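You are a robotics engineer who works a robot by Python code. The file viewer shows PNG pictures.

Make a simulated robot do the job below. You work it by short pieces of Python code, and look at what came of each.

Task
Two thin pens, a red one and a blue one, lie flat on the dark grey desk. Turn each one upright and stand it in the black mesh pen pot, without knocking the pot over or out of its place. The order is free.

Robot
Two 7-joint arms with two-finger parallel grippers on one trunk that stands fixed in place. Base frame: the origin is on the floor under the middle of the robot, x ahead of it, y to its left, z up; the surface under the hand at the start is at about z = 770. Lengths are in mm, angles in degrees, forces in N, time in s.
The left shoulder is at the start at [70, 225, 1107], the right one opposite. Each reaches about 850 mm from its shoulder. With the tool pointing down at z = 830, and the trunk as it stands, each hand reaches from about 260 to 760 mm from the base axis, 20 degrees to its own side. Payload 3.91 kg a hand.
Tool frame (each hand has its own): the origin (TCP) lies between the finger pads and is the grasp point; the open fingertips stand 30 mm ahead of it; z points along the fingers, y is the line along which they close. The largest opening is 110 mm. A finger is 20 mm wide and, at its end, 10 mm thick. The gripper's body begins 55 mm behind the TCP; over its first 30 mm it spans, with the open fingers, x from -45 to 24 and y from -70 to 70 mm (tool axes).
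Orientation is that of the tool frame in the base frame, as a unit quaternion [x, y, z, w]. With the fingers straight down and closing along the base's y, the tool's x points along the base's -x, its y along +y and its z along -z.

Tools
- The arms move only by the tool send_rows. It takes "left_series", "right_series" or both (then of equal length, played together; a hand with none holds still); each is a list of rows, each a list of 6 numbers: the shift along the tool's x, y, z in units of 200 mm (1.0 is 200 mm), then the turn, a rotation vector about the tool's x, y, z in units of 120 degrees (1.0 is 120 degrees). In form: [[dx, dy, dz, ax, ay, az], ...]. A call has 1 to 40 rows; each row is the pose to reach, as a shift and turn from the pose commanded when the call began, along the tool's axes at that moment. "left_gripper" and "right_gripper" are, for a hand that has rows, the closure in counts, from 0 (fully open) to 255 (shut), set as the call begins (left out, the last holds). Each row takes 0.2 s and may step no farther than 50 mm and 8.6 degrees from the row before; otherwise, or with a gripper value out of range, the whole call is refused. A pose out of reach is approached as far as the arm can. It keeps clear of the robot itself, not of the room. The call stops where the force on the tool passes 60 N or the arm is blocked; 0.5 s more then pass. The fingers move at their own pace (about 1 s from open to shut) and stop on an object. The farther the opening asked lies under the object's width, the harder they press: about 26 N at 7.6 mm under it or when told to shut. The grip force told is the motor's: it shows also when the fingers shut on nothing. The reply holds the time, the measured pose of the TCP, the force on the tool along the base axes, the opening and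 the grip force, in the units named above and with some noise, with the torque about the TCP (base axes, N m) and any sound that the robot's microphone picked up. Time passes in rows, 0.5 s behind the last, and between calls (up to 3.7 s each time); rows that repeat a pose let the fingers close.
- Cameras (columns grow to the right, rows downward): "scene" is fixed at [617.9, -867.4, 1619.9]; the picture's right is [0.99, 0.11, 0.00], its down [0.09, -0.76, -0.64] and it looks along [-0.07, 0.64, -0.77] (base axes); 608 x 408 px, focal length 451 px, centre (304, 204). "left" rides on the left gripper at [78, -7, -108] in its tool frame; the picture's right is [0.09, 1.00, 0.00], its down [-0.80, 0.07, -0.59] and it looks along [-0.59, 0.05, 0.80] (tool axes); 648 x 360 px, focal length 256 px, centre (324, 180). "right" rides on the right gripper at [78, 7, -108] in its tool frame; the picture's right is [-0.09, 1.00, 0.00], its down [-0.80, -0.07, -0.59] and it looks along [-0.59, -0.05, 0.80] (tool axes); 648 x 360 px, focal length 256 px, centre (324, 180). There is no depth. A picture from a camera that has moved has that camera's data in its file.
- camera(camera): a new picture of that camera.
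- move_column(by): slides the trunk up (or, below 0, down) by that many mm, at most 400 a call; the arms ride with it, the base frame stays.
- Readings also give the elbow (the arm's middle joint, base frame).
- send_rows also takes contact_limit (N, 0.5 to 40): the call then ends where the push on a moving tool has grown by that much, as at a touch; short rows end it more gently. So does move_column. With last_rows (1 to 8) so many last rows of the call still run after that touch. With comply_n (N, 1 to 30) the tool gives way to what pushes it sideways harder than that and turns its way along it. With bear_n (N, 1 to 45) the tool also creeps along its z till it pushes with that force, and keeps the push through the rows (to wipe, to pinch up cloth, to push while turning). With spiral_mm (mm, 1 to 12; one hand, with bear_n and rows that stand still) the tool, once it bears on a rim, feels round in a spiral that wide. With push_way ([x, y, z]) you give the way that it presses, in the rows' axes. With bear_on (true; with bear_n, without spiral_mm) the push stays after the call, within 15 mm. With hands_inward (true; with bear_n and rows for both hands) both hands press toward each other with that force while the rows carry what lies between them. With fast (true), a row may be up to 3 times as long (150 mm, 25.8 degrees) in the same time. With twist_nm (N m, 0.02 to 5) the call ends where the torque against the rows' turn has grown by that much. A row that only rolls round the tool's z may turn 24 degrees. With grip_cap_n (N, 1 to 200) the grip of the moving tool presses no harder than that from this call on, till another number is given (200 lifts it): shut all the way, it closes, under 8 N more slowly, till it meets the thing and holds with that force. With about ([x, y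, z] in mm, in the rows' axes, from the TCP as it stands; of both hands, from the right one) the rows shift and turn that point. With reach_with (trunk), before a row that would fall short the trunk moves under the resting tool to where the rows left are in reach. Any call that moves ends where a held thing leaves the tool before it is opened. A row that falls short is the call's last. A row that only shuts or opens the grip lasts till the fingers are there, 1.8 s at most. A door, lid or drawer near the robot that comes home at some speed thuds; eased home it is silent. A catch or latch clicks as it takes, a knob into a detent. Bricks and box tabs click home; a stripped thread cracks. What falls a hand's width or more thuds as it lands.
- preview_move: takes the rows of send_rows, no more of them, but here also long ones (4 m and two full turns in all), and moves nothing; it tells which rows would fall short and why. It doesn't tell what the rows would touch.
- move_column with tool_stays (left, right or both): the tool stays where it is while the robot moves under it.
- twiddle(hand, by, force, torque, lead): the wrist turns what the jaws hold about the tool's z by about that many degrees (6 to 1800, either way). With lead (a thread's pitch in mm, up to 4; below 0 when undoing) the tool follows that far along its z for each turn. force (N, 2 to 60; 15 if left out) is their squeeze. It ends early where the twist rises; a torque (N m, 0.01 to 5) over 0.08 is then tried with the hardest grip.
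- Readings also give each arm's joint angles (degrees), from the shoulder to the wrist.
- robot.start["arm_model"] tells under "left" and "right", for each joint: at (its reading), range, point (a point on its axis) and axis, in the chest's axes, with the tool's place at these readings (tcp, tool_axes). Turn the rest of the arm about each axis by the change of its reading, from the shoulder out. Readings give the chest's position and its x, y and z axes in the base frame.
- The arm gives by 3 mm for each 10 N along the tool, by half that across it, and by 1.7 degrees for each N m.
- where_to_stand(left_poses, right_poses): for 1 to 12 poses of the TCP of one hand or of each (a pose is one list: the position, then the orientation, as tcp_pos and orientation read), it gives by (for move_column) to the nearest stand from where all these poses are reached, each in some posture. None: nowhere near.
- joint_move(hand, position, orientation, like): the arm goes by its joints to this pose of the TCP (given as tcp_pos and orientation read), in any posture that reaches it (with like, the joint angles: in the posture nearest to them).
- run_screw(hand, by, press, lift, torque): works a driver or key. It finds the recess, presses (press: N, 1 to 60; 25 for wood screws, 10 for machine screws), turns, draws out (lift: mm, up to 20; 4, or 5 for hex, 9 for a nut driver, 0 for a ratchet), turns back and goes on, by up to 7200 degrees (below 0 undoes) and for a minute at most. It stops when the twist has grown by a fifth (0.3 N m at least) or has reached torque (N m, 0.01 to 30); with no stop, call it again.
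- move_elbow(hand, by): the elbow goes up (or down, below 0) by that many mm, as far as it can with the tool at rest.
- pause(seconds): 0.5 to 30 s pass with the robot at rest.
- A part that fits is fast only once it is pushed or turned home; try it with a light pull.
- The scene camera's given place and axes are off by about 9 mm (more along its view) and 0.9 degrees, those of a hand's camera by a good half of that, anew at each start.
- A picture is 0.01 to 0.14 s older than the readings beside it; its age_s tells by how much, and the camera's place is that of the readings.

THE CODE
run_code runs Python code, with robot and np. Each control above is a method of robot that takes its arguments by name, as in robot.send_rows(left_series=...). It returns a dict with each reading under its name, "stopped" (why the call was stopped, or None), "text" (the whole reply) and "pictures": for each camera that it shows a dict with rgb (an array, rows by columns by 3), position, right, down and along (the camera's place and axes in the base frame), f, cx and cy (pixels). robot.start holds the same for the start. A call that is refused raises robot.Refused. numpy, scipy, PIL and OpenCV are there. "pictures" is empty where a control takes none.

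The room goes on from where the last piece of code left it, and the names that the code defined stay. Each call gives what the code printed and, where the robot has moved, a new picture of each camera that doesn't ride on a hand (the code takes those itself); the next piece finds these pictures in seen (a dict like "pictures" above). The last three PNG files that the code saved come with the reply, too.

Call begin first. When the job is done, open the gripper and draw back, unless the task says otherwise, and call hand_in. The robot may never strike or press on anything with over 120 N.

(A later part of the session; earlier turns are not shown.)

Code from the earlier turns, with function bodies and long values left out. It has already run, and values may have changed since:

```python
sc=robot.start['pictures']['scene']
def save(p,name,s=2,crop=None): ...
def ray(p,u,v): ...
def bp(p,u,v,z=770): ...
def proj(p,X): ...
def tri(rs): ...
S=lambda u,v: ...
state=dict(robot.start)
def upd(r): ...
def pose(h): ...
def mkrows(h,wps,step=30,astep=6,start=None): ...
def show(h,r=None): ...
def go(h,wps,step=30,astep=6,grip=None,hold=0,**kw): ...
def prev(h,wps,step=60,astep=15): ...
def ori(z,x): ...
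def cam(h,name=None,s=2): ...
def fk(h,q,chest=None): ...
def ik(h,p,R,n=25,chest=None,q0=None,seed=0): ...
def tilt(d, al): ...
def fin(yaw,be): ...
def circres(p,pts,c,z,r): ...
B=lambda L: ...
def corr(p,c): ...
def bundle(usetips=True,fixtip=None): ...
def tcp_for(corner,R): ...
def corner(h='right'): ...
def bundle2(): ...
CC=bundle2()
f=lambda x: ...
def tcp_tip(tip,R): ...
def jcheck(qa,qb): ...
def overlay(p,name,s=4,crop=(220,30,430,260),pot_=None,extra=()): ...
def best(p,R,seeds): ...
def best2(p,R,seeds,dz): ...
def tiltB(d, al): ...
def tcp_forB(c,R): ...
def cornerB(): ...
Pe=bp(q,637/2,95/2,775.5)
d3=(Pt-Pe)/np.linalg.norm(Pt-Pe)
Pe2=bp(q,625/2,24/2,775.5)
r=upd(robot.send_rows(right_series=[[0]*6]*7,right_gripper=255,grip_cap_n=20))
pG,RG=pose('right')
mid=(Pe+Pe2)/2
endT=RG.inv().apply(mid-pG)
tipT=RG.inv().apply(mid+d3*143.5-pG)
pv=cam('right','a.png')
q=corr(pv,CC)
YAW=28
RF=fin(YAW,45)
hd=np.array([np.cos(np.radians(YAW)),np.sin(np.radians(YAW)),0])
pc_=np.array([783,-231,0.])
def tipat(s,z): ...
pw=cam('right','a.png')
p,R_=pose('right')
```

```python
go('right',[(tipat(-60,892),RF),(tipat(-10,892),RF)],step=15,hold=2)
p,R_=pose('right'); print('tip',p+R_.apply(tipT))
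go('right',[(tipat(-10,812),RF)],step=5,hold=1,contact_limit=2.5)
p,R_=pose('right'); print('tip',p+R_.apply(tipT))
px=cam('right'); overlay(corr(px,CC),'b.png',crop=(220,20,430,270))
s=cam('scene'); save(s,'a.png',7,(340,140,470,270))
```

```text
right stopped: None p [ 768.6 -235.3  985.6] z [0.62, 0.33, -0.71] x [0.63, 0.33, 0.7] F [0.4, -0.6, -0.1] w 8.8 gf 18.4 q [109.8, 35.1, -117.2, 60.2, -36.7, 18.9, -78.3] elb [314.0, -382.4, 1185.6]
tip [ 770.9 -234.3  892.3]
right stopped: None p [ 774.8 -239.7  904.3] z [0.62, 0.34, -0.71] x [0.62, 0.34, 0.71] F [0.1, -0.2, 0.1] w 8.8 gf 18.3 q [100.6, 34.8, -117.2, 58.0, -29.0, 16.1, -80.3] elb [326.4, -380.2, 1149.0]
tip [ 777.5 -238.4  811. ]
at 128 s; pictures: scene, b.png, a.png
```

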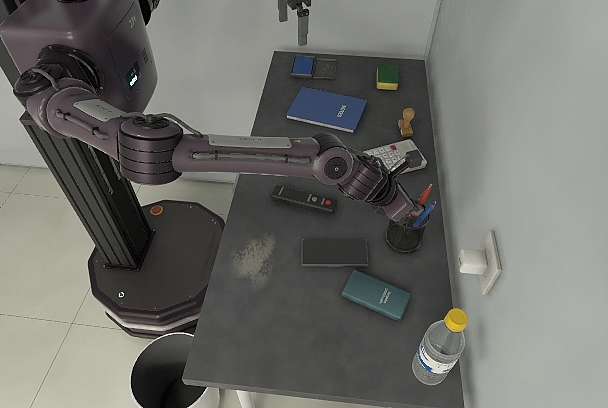

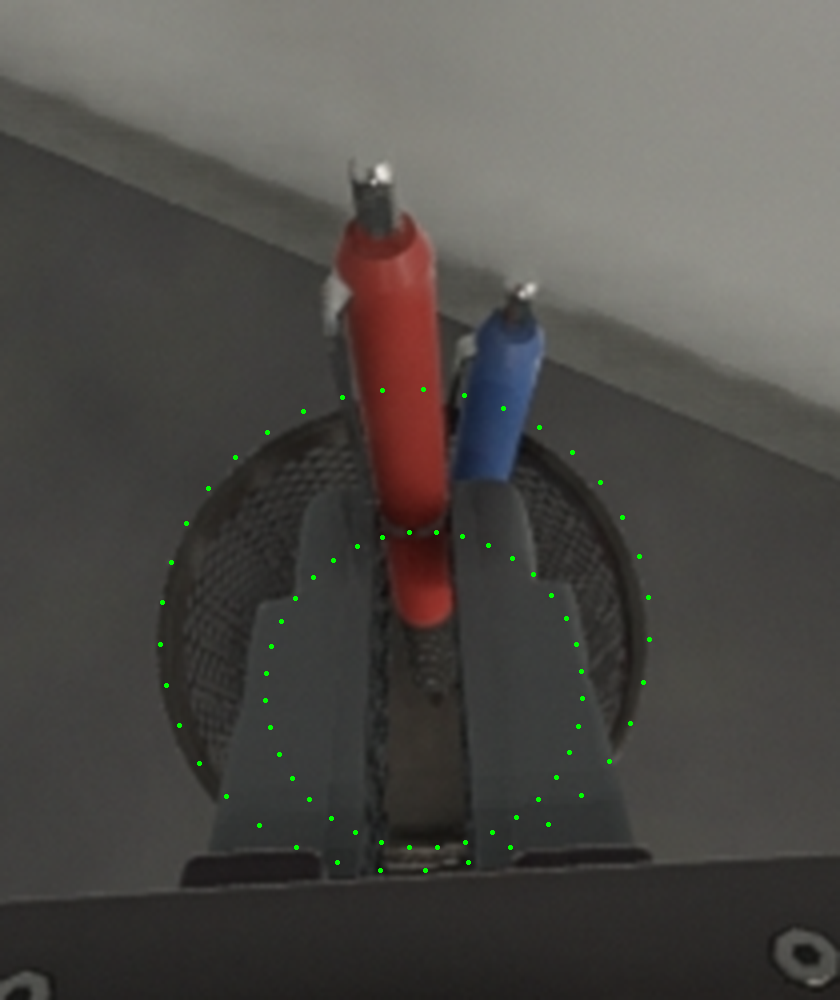

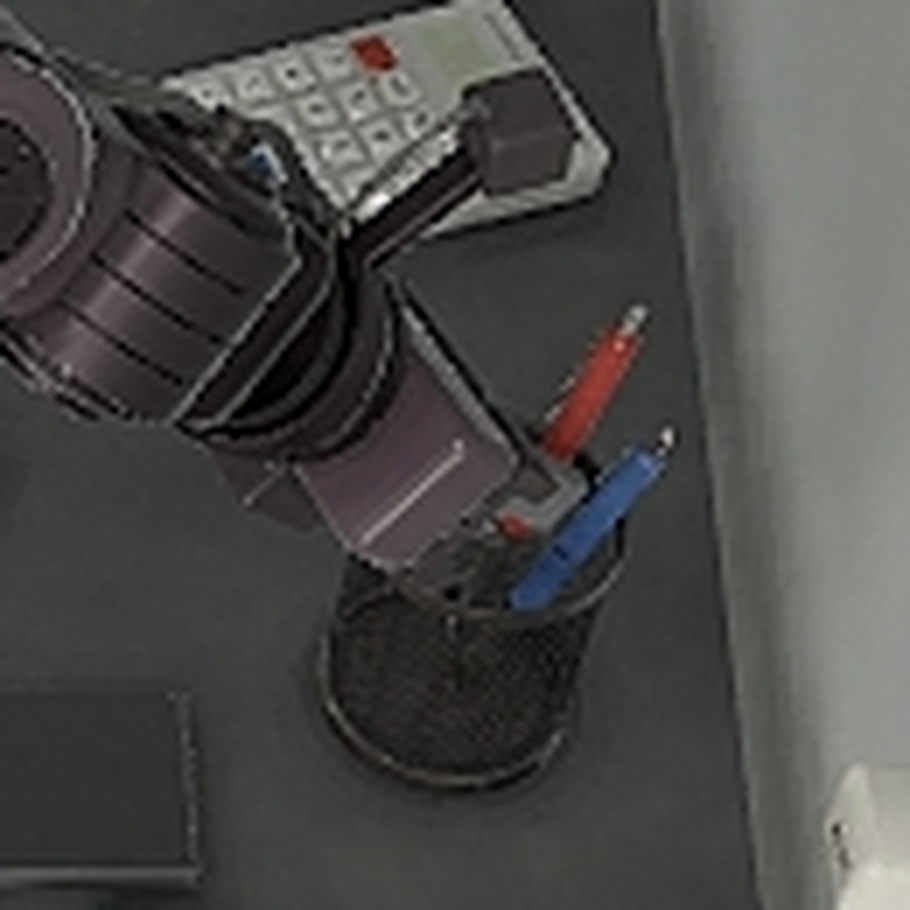

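```python
def tipnow():
    p,R_=pose('right'); return p+R_.apply(tipT)
upd(robot.pause(seconds=1.0)); print(tipnow())
lat=np.array([-hd[1],hd[0],0])
go('right',[(tipat(-10,808)+lat*1.0,RF)],step=2,hold=3); print(tipnow())
upd(robot.pause(seconds=0.6)); print(tipnow())
go('right',[(tipat(-10,792)+lat*1.0,RF)],step=2,hold=3,contact_limit=2.5); print(tipnow())
upd(robot.pause(seconds=0.6)); print(tipnow())
px=cam('right'); overlay(corr(px,CC),'b.png',crop=(220,20,430,270))
s=cam('scene'); save(s,'a.png',7,(340,140,470,270))
```

```text
[ 777.4 -238.3  811.4]
right stopped: None p [ 771.3 -236.6  902.7] z [0.63, 0.33, -0.7] x [0.62, 0.33, 0.71] F [0.3, 0.2, 0.1] w 8.8 gf 18.3 q [100.5, 35.3, -117.0, 59.5, -29.0, 14.8, -79.7] elb [326.4, -384.5, 1147.0]
[ 774.1 -235.1  809.4]
[ 774.1 -235.1  809.5]
right stopped: None p [ 771.3 -233.4  884.7] z [0.63, 0.33, -0.71] x [0.62, 0.33, 0.71] F [0.4, 0.6, 0.7] w 8.8 gf 18.3 q [98.6, 35.0, -116.9, 59.2, -27.5, 13.9, -79.8] elb [321.5, -383.9, 1139.6]
[ 774.  -232.2  791.4]
[ 774.1 -232.4  791.6]
at 135 s; pictures: scene, b.png, a.png
```

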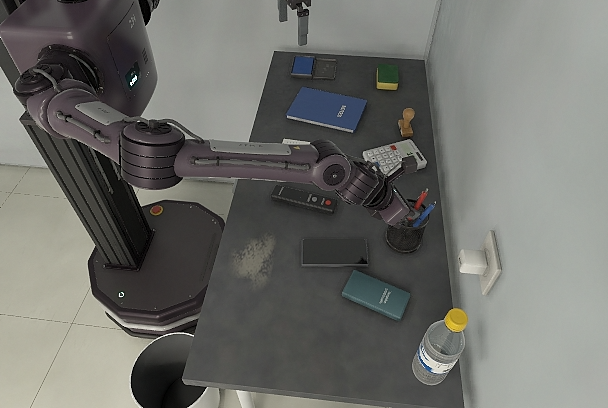

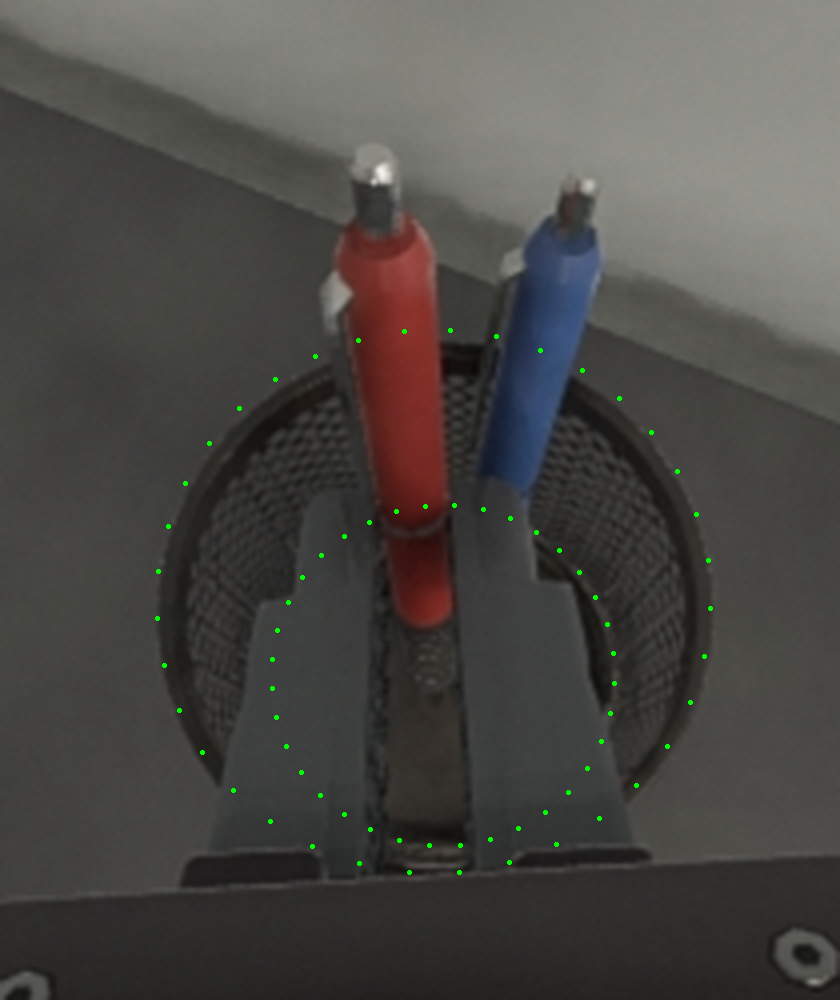

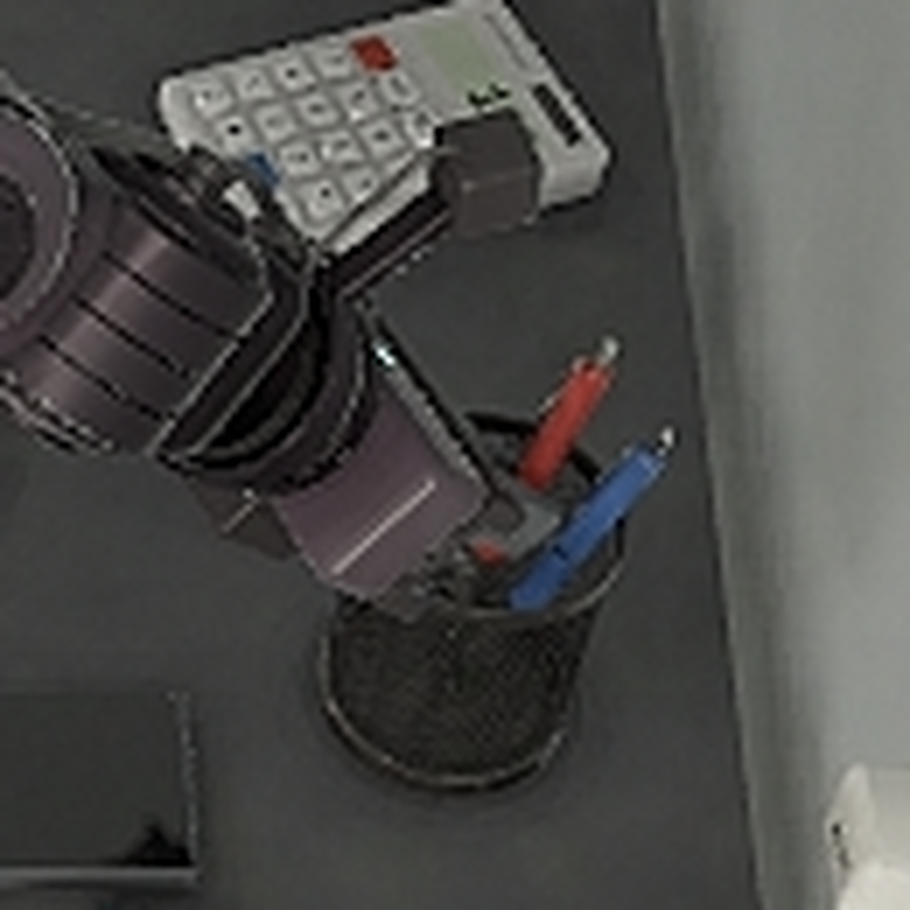

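```python
p,R_=pose('right')
go('right',[(p+[0,0,-11.5]-lat*1.0,None)],step=1.2,hold=3,contact_limit=2); print(tipnow())
px=cam('right'); overlay(corr(px,CC),'b.png',crop=(220,20,430,270))
s=cam('scene'); save(s,'a.png',7,(340,140,470,270))
```

```text
right stopped: None p [ 770.5 -235.1  873.5] z [0.63, 0.33, -0.71] x [0.62, 0.33, 0.71] F [0.7, -0.7, 0.0] w 8.8 gf 18.5 q [97.2, 34.9, -116.9, 58.5, -26.4, 13.8, -80.2] elb [326.1, -382.6, 1132.7]
[ 773.1 -233.9  780.2]
at 137 s; pictures: scene, b.png, a.png
```

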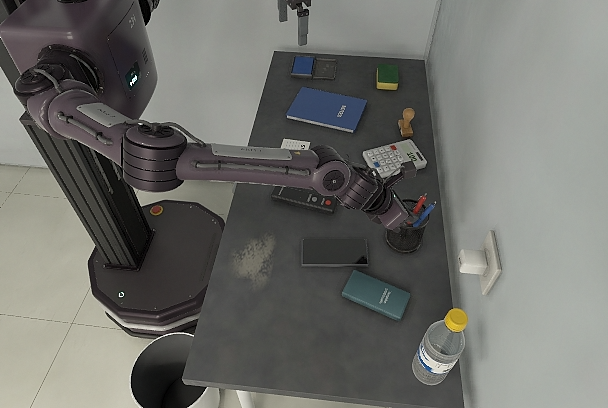

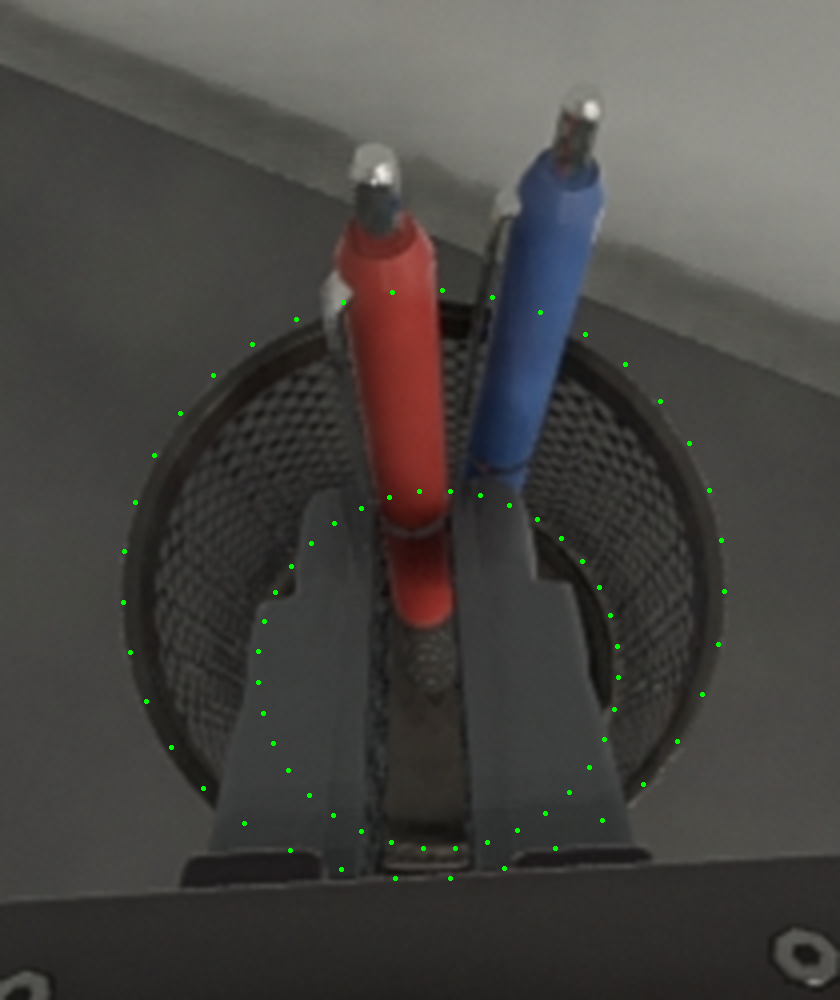

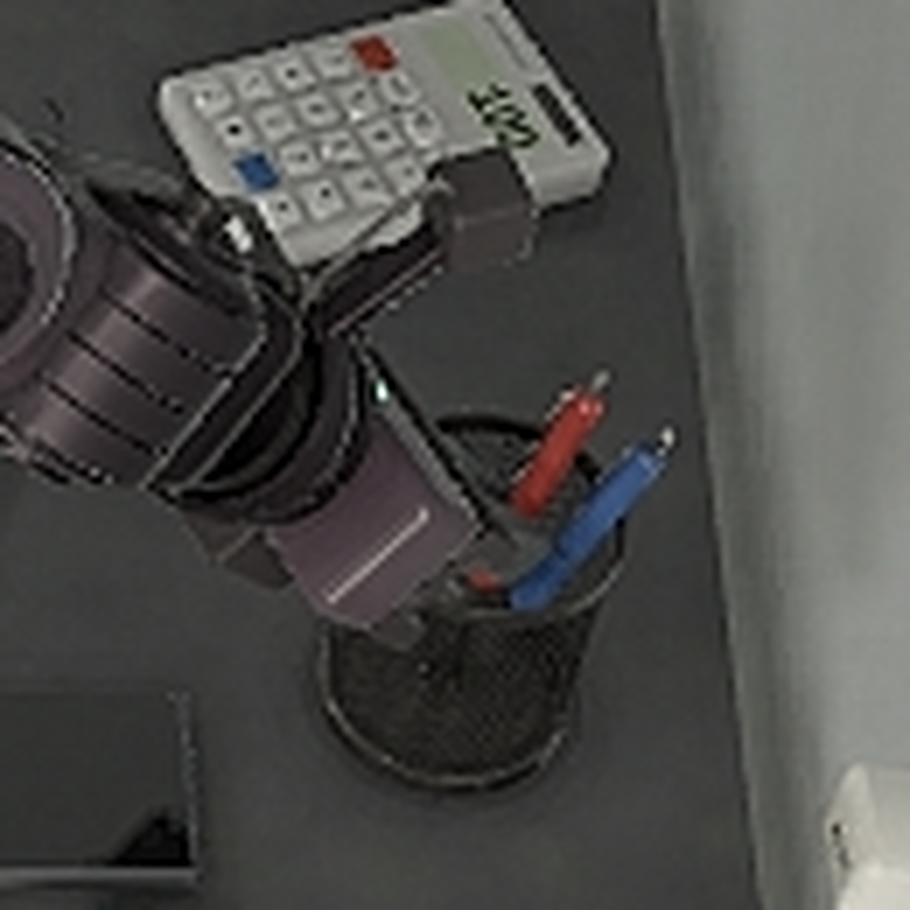

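```python
r=upd(robot.send_rows(right_series=[[0]*6]*7,right_gripper=221)); show('right'); print([l for l in r['text'].split('\n') if 'sound' in l or 'hear' in l])
px=cam('right'); overlay(corr(px,CC),'b.png',crop=(220,20,430,270))
s=cam('scene'); save(s,'a.png',7,(340,140,470,270))
```

```text
right stopped: None p [ 770.9 -234.9  873.4] z [0.62, 0.33, -0.71] x [0.62, 0.33, 0.71] F [-0.6, 0.3, -0.3] w 15.0 gf 0.0 q [97.1, 34.7, -116.9, 58.3, -26.4, 13.9, -80.2] elb [326.6, -380.5, 1132.8]
[]
at 139 s; pictures: scene, b.png, a.png
```

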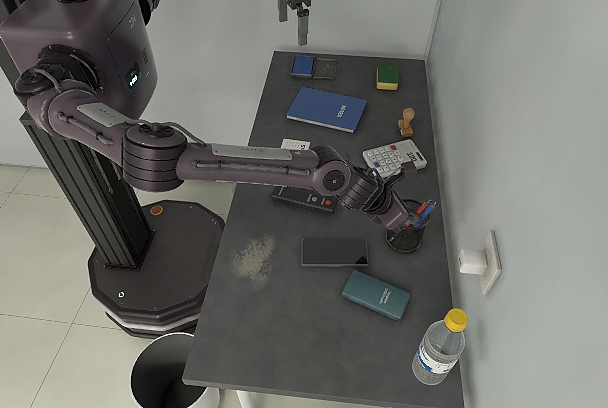

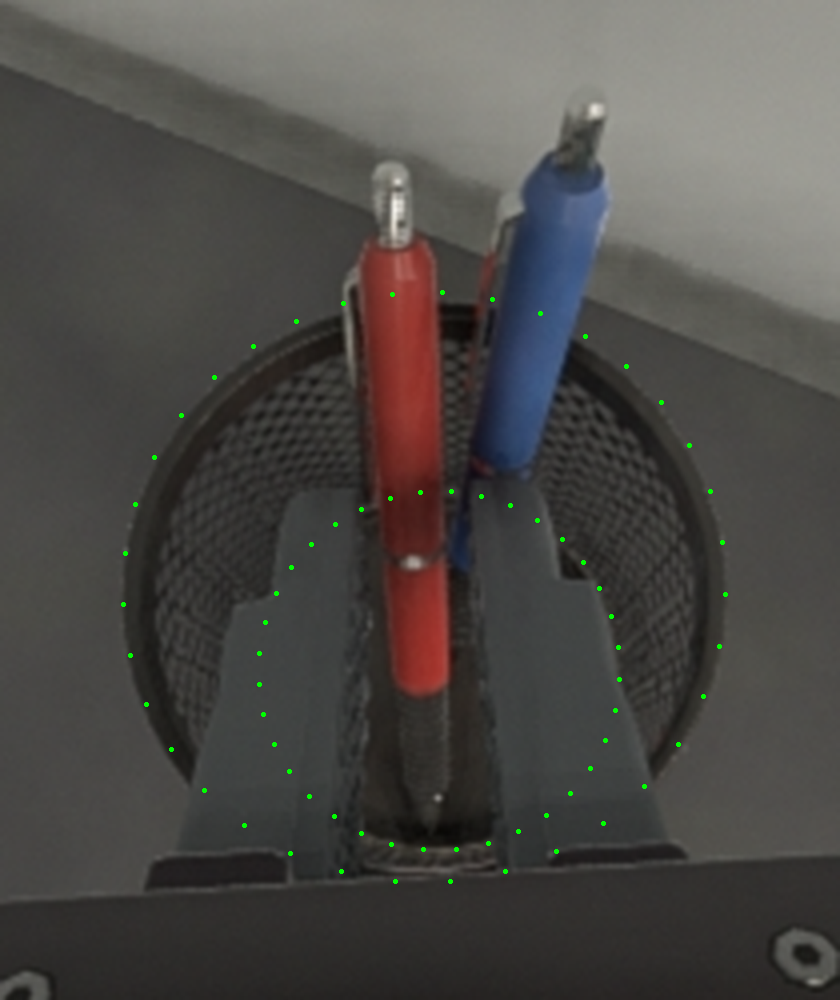

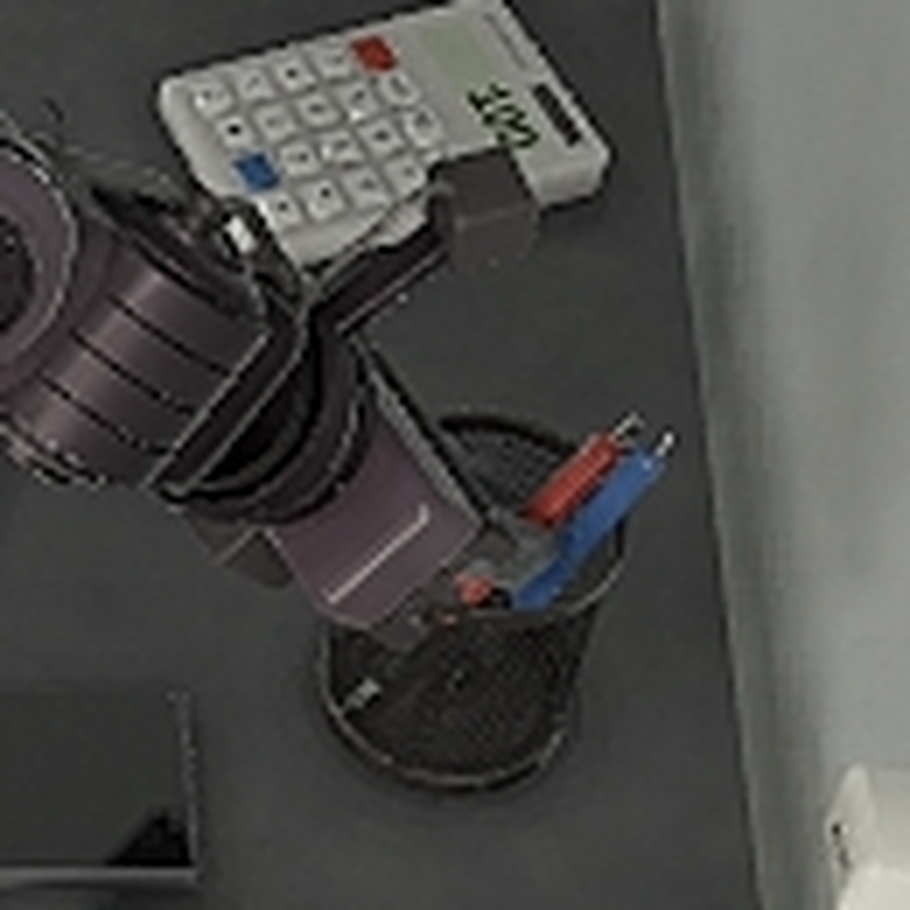

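```python
p,R_=pose('right')
go('right',[(p-hd*3+[0,0,12],None),(p-hd*22+[0,0,50],None),(p-hd*70+[0,0,90],None)],step=5,hold=2)
r=upd(robot.send_rows(right_series=[[0]*6]*5,right_gripper=0))
py=cam('right'); overlay(corr(py,CC),'b.png',crop=(220,0,430,250))
s=cam('scene'); 
a=np.hstack([np.asarray(sc['rgb'])[180:265,370:455],np.asarray(s['rgb'])[180:265,370:455]]); save({'rgb':a},'a.png',7)
```

```text
right stopped: None p [ 708.4 -268.7  963.4] z [0.63, 0.33, -0.71] x [0.62, 0.33, 0.71] F [0.5, 0.8, 0.6] w 15.0 gf 0.1 q [113.9, 49.4, -120.3, 79.3, -34.8, 12.4, -78.3] elb [264.2, -442.9, 1183.8]
at 147 s; pictures: scene, b.png, a.png
```

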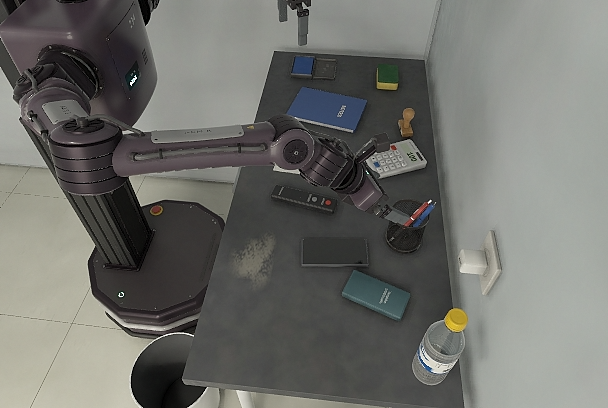

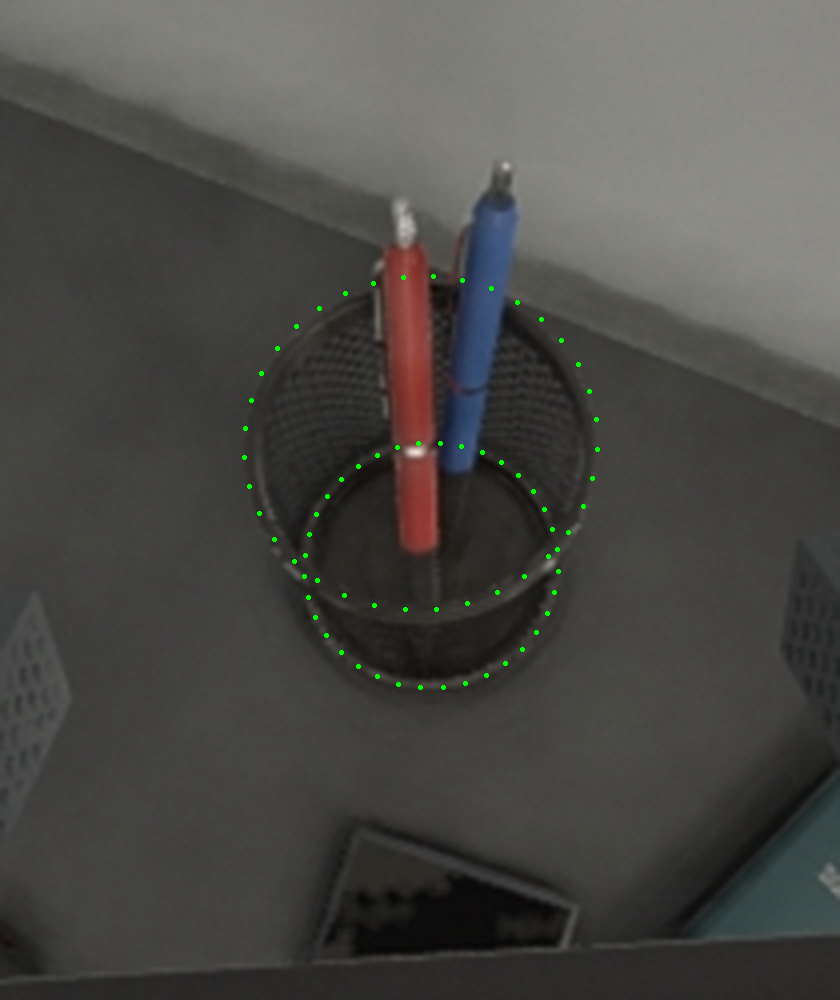

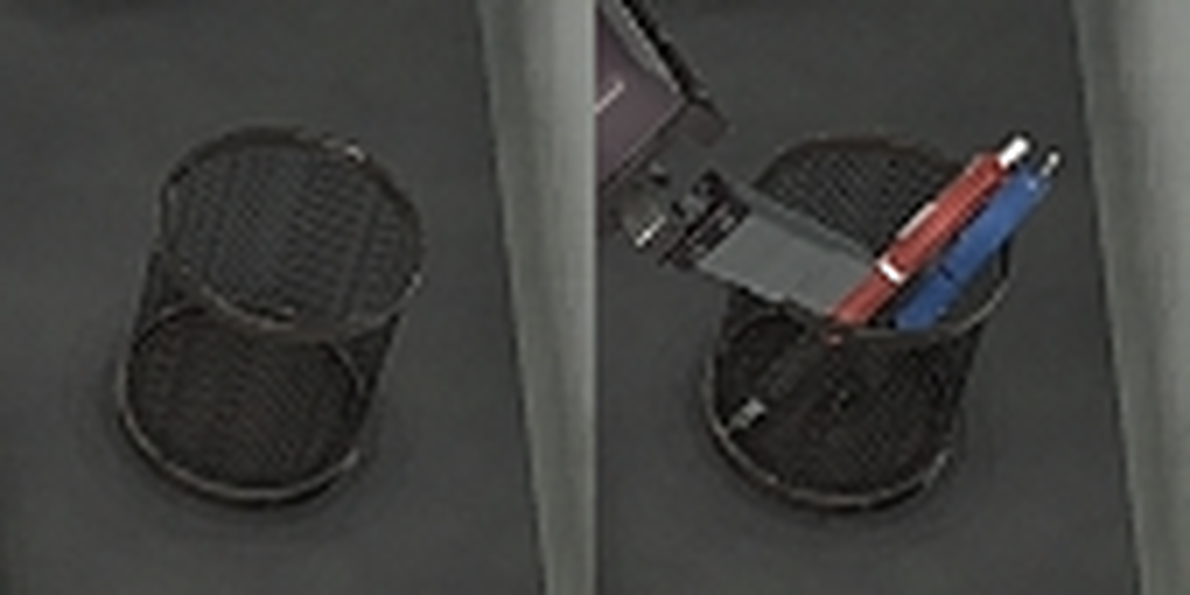

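```python
go('right',[([620,-310,1030],None),([540,-350,1060],None)],step=25,hold=1)
upd(robot.pause(seconds=5))
s=cam('scene'); pz=cam('right','c.png')
A=np.asarray(sc['rgb']); Bm=np.asarray(s['rgb'])
save({'rgb':np.hstack([A[40:400,180:480],Bm[40:400,180:480]])},'a.png',2.5)
save({'rgb':np.hstack([A[180:265,370:455],Bm[180:265,370:455]])},'b.png',7)
print(state['left_gripper_width'],state['right_gripper_width'])
```

```text
right stopped: None p [ 539.6 -352.1 1061.2] z [0.62, 0.33, -0.71] x [0.63, 0.33, 0.7] F [-0.4, 0.1, -0.6] w 109.9 gf 0.0 q [137.0, 82.6, -113.4, 107.3, -64.8, 12.9, -86.2] elb [113.7, -519.1, 1144.9]
109.9 109.9
at 154 s; pictures: scene, c.png, a.png, b.png
```

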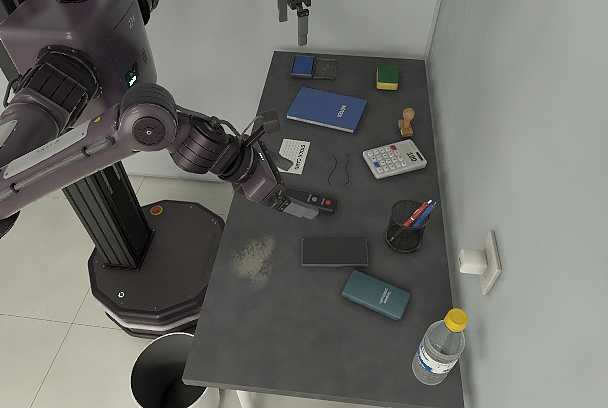

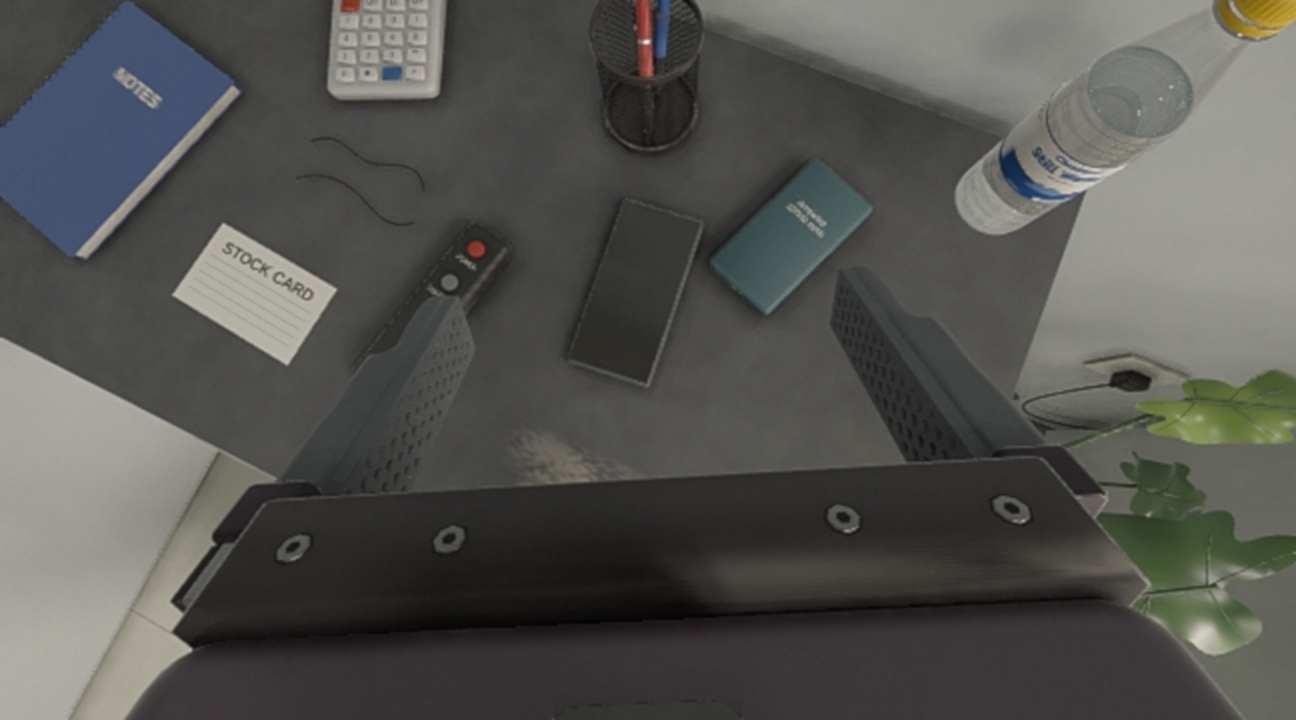

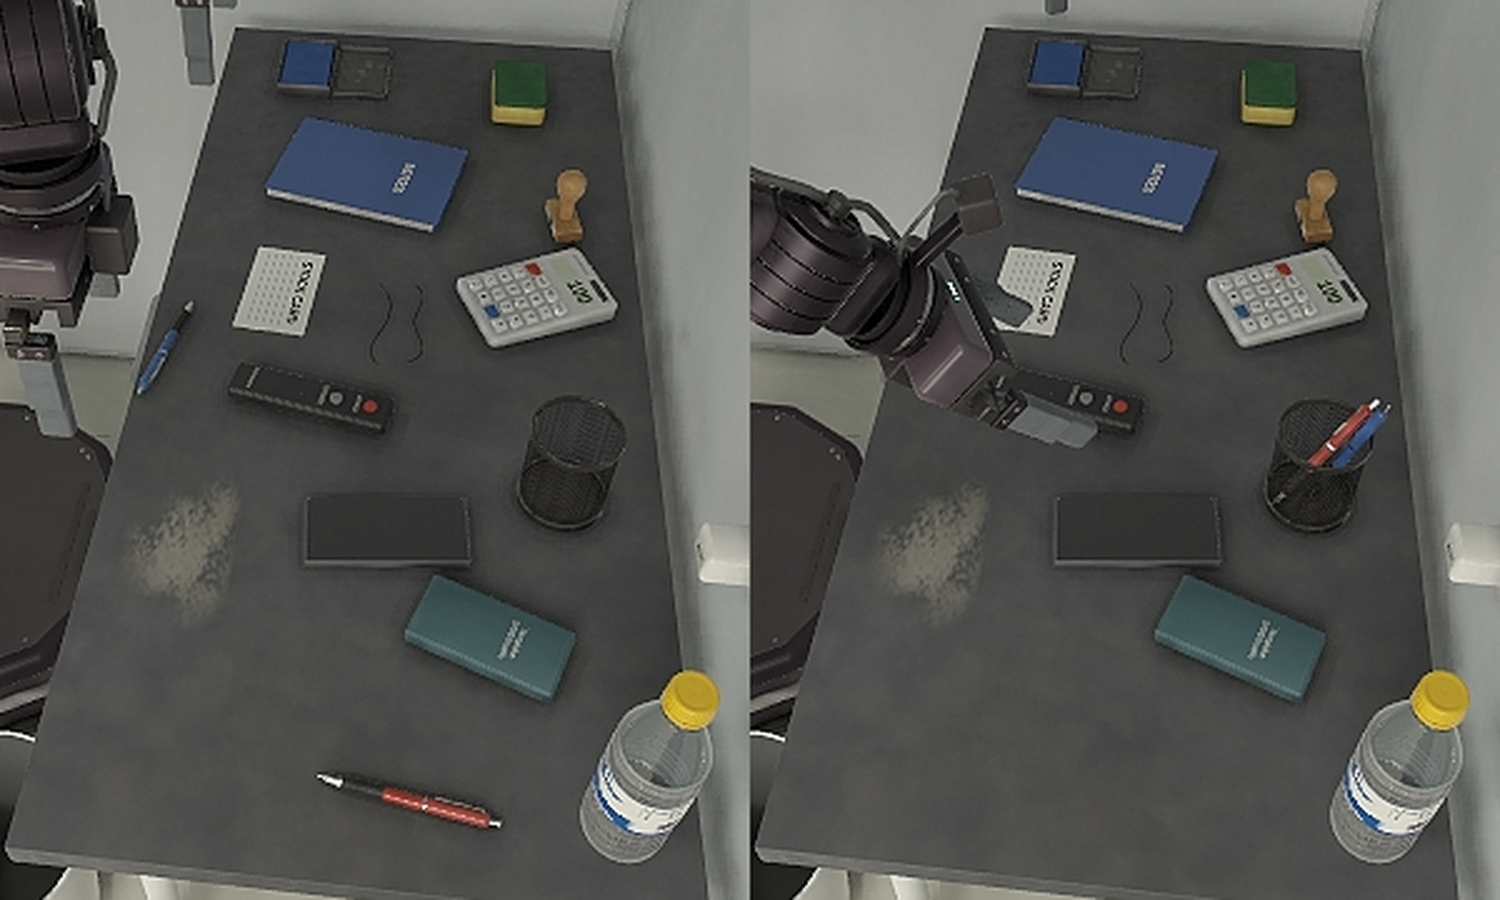

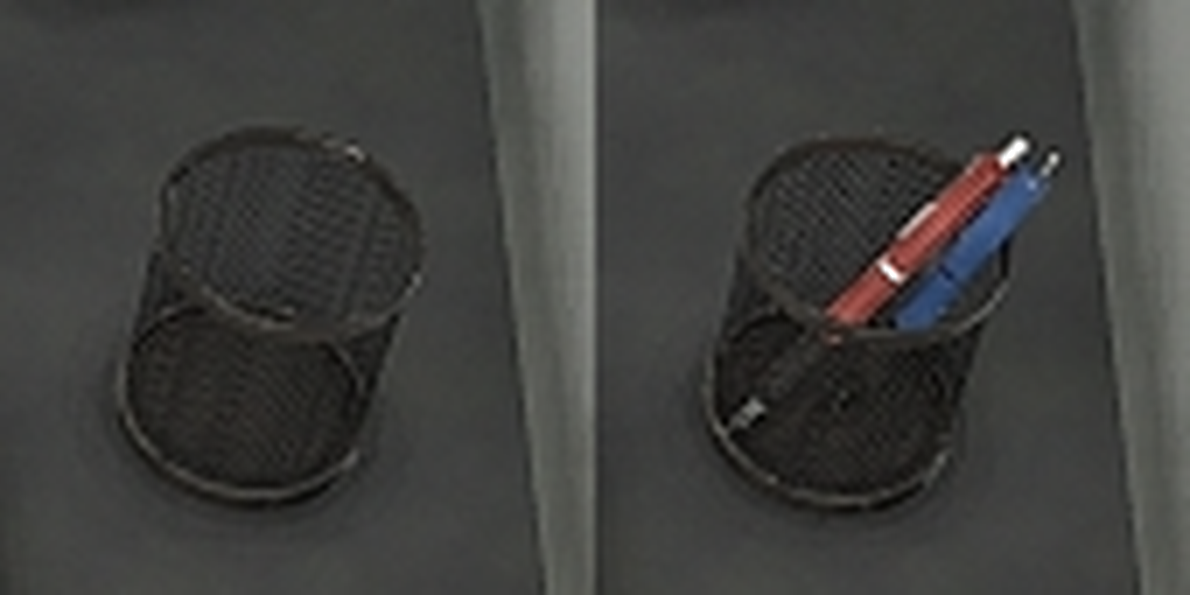

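Request:
hand_in()

```text
Handed in.
```

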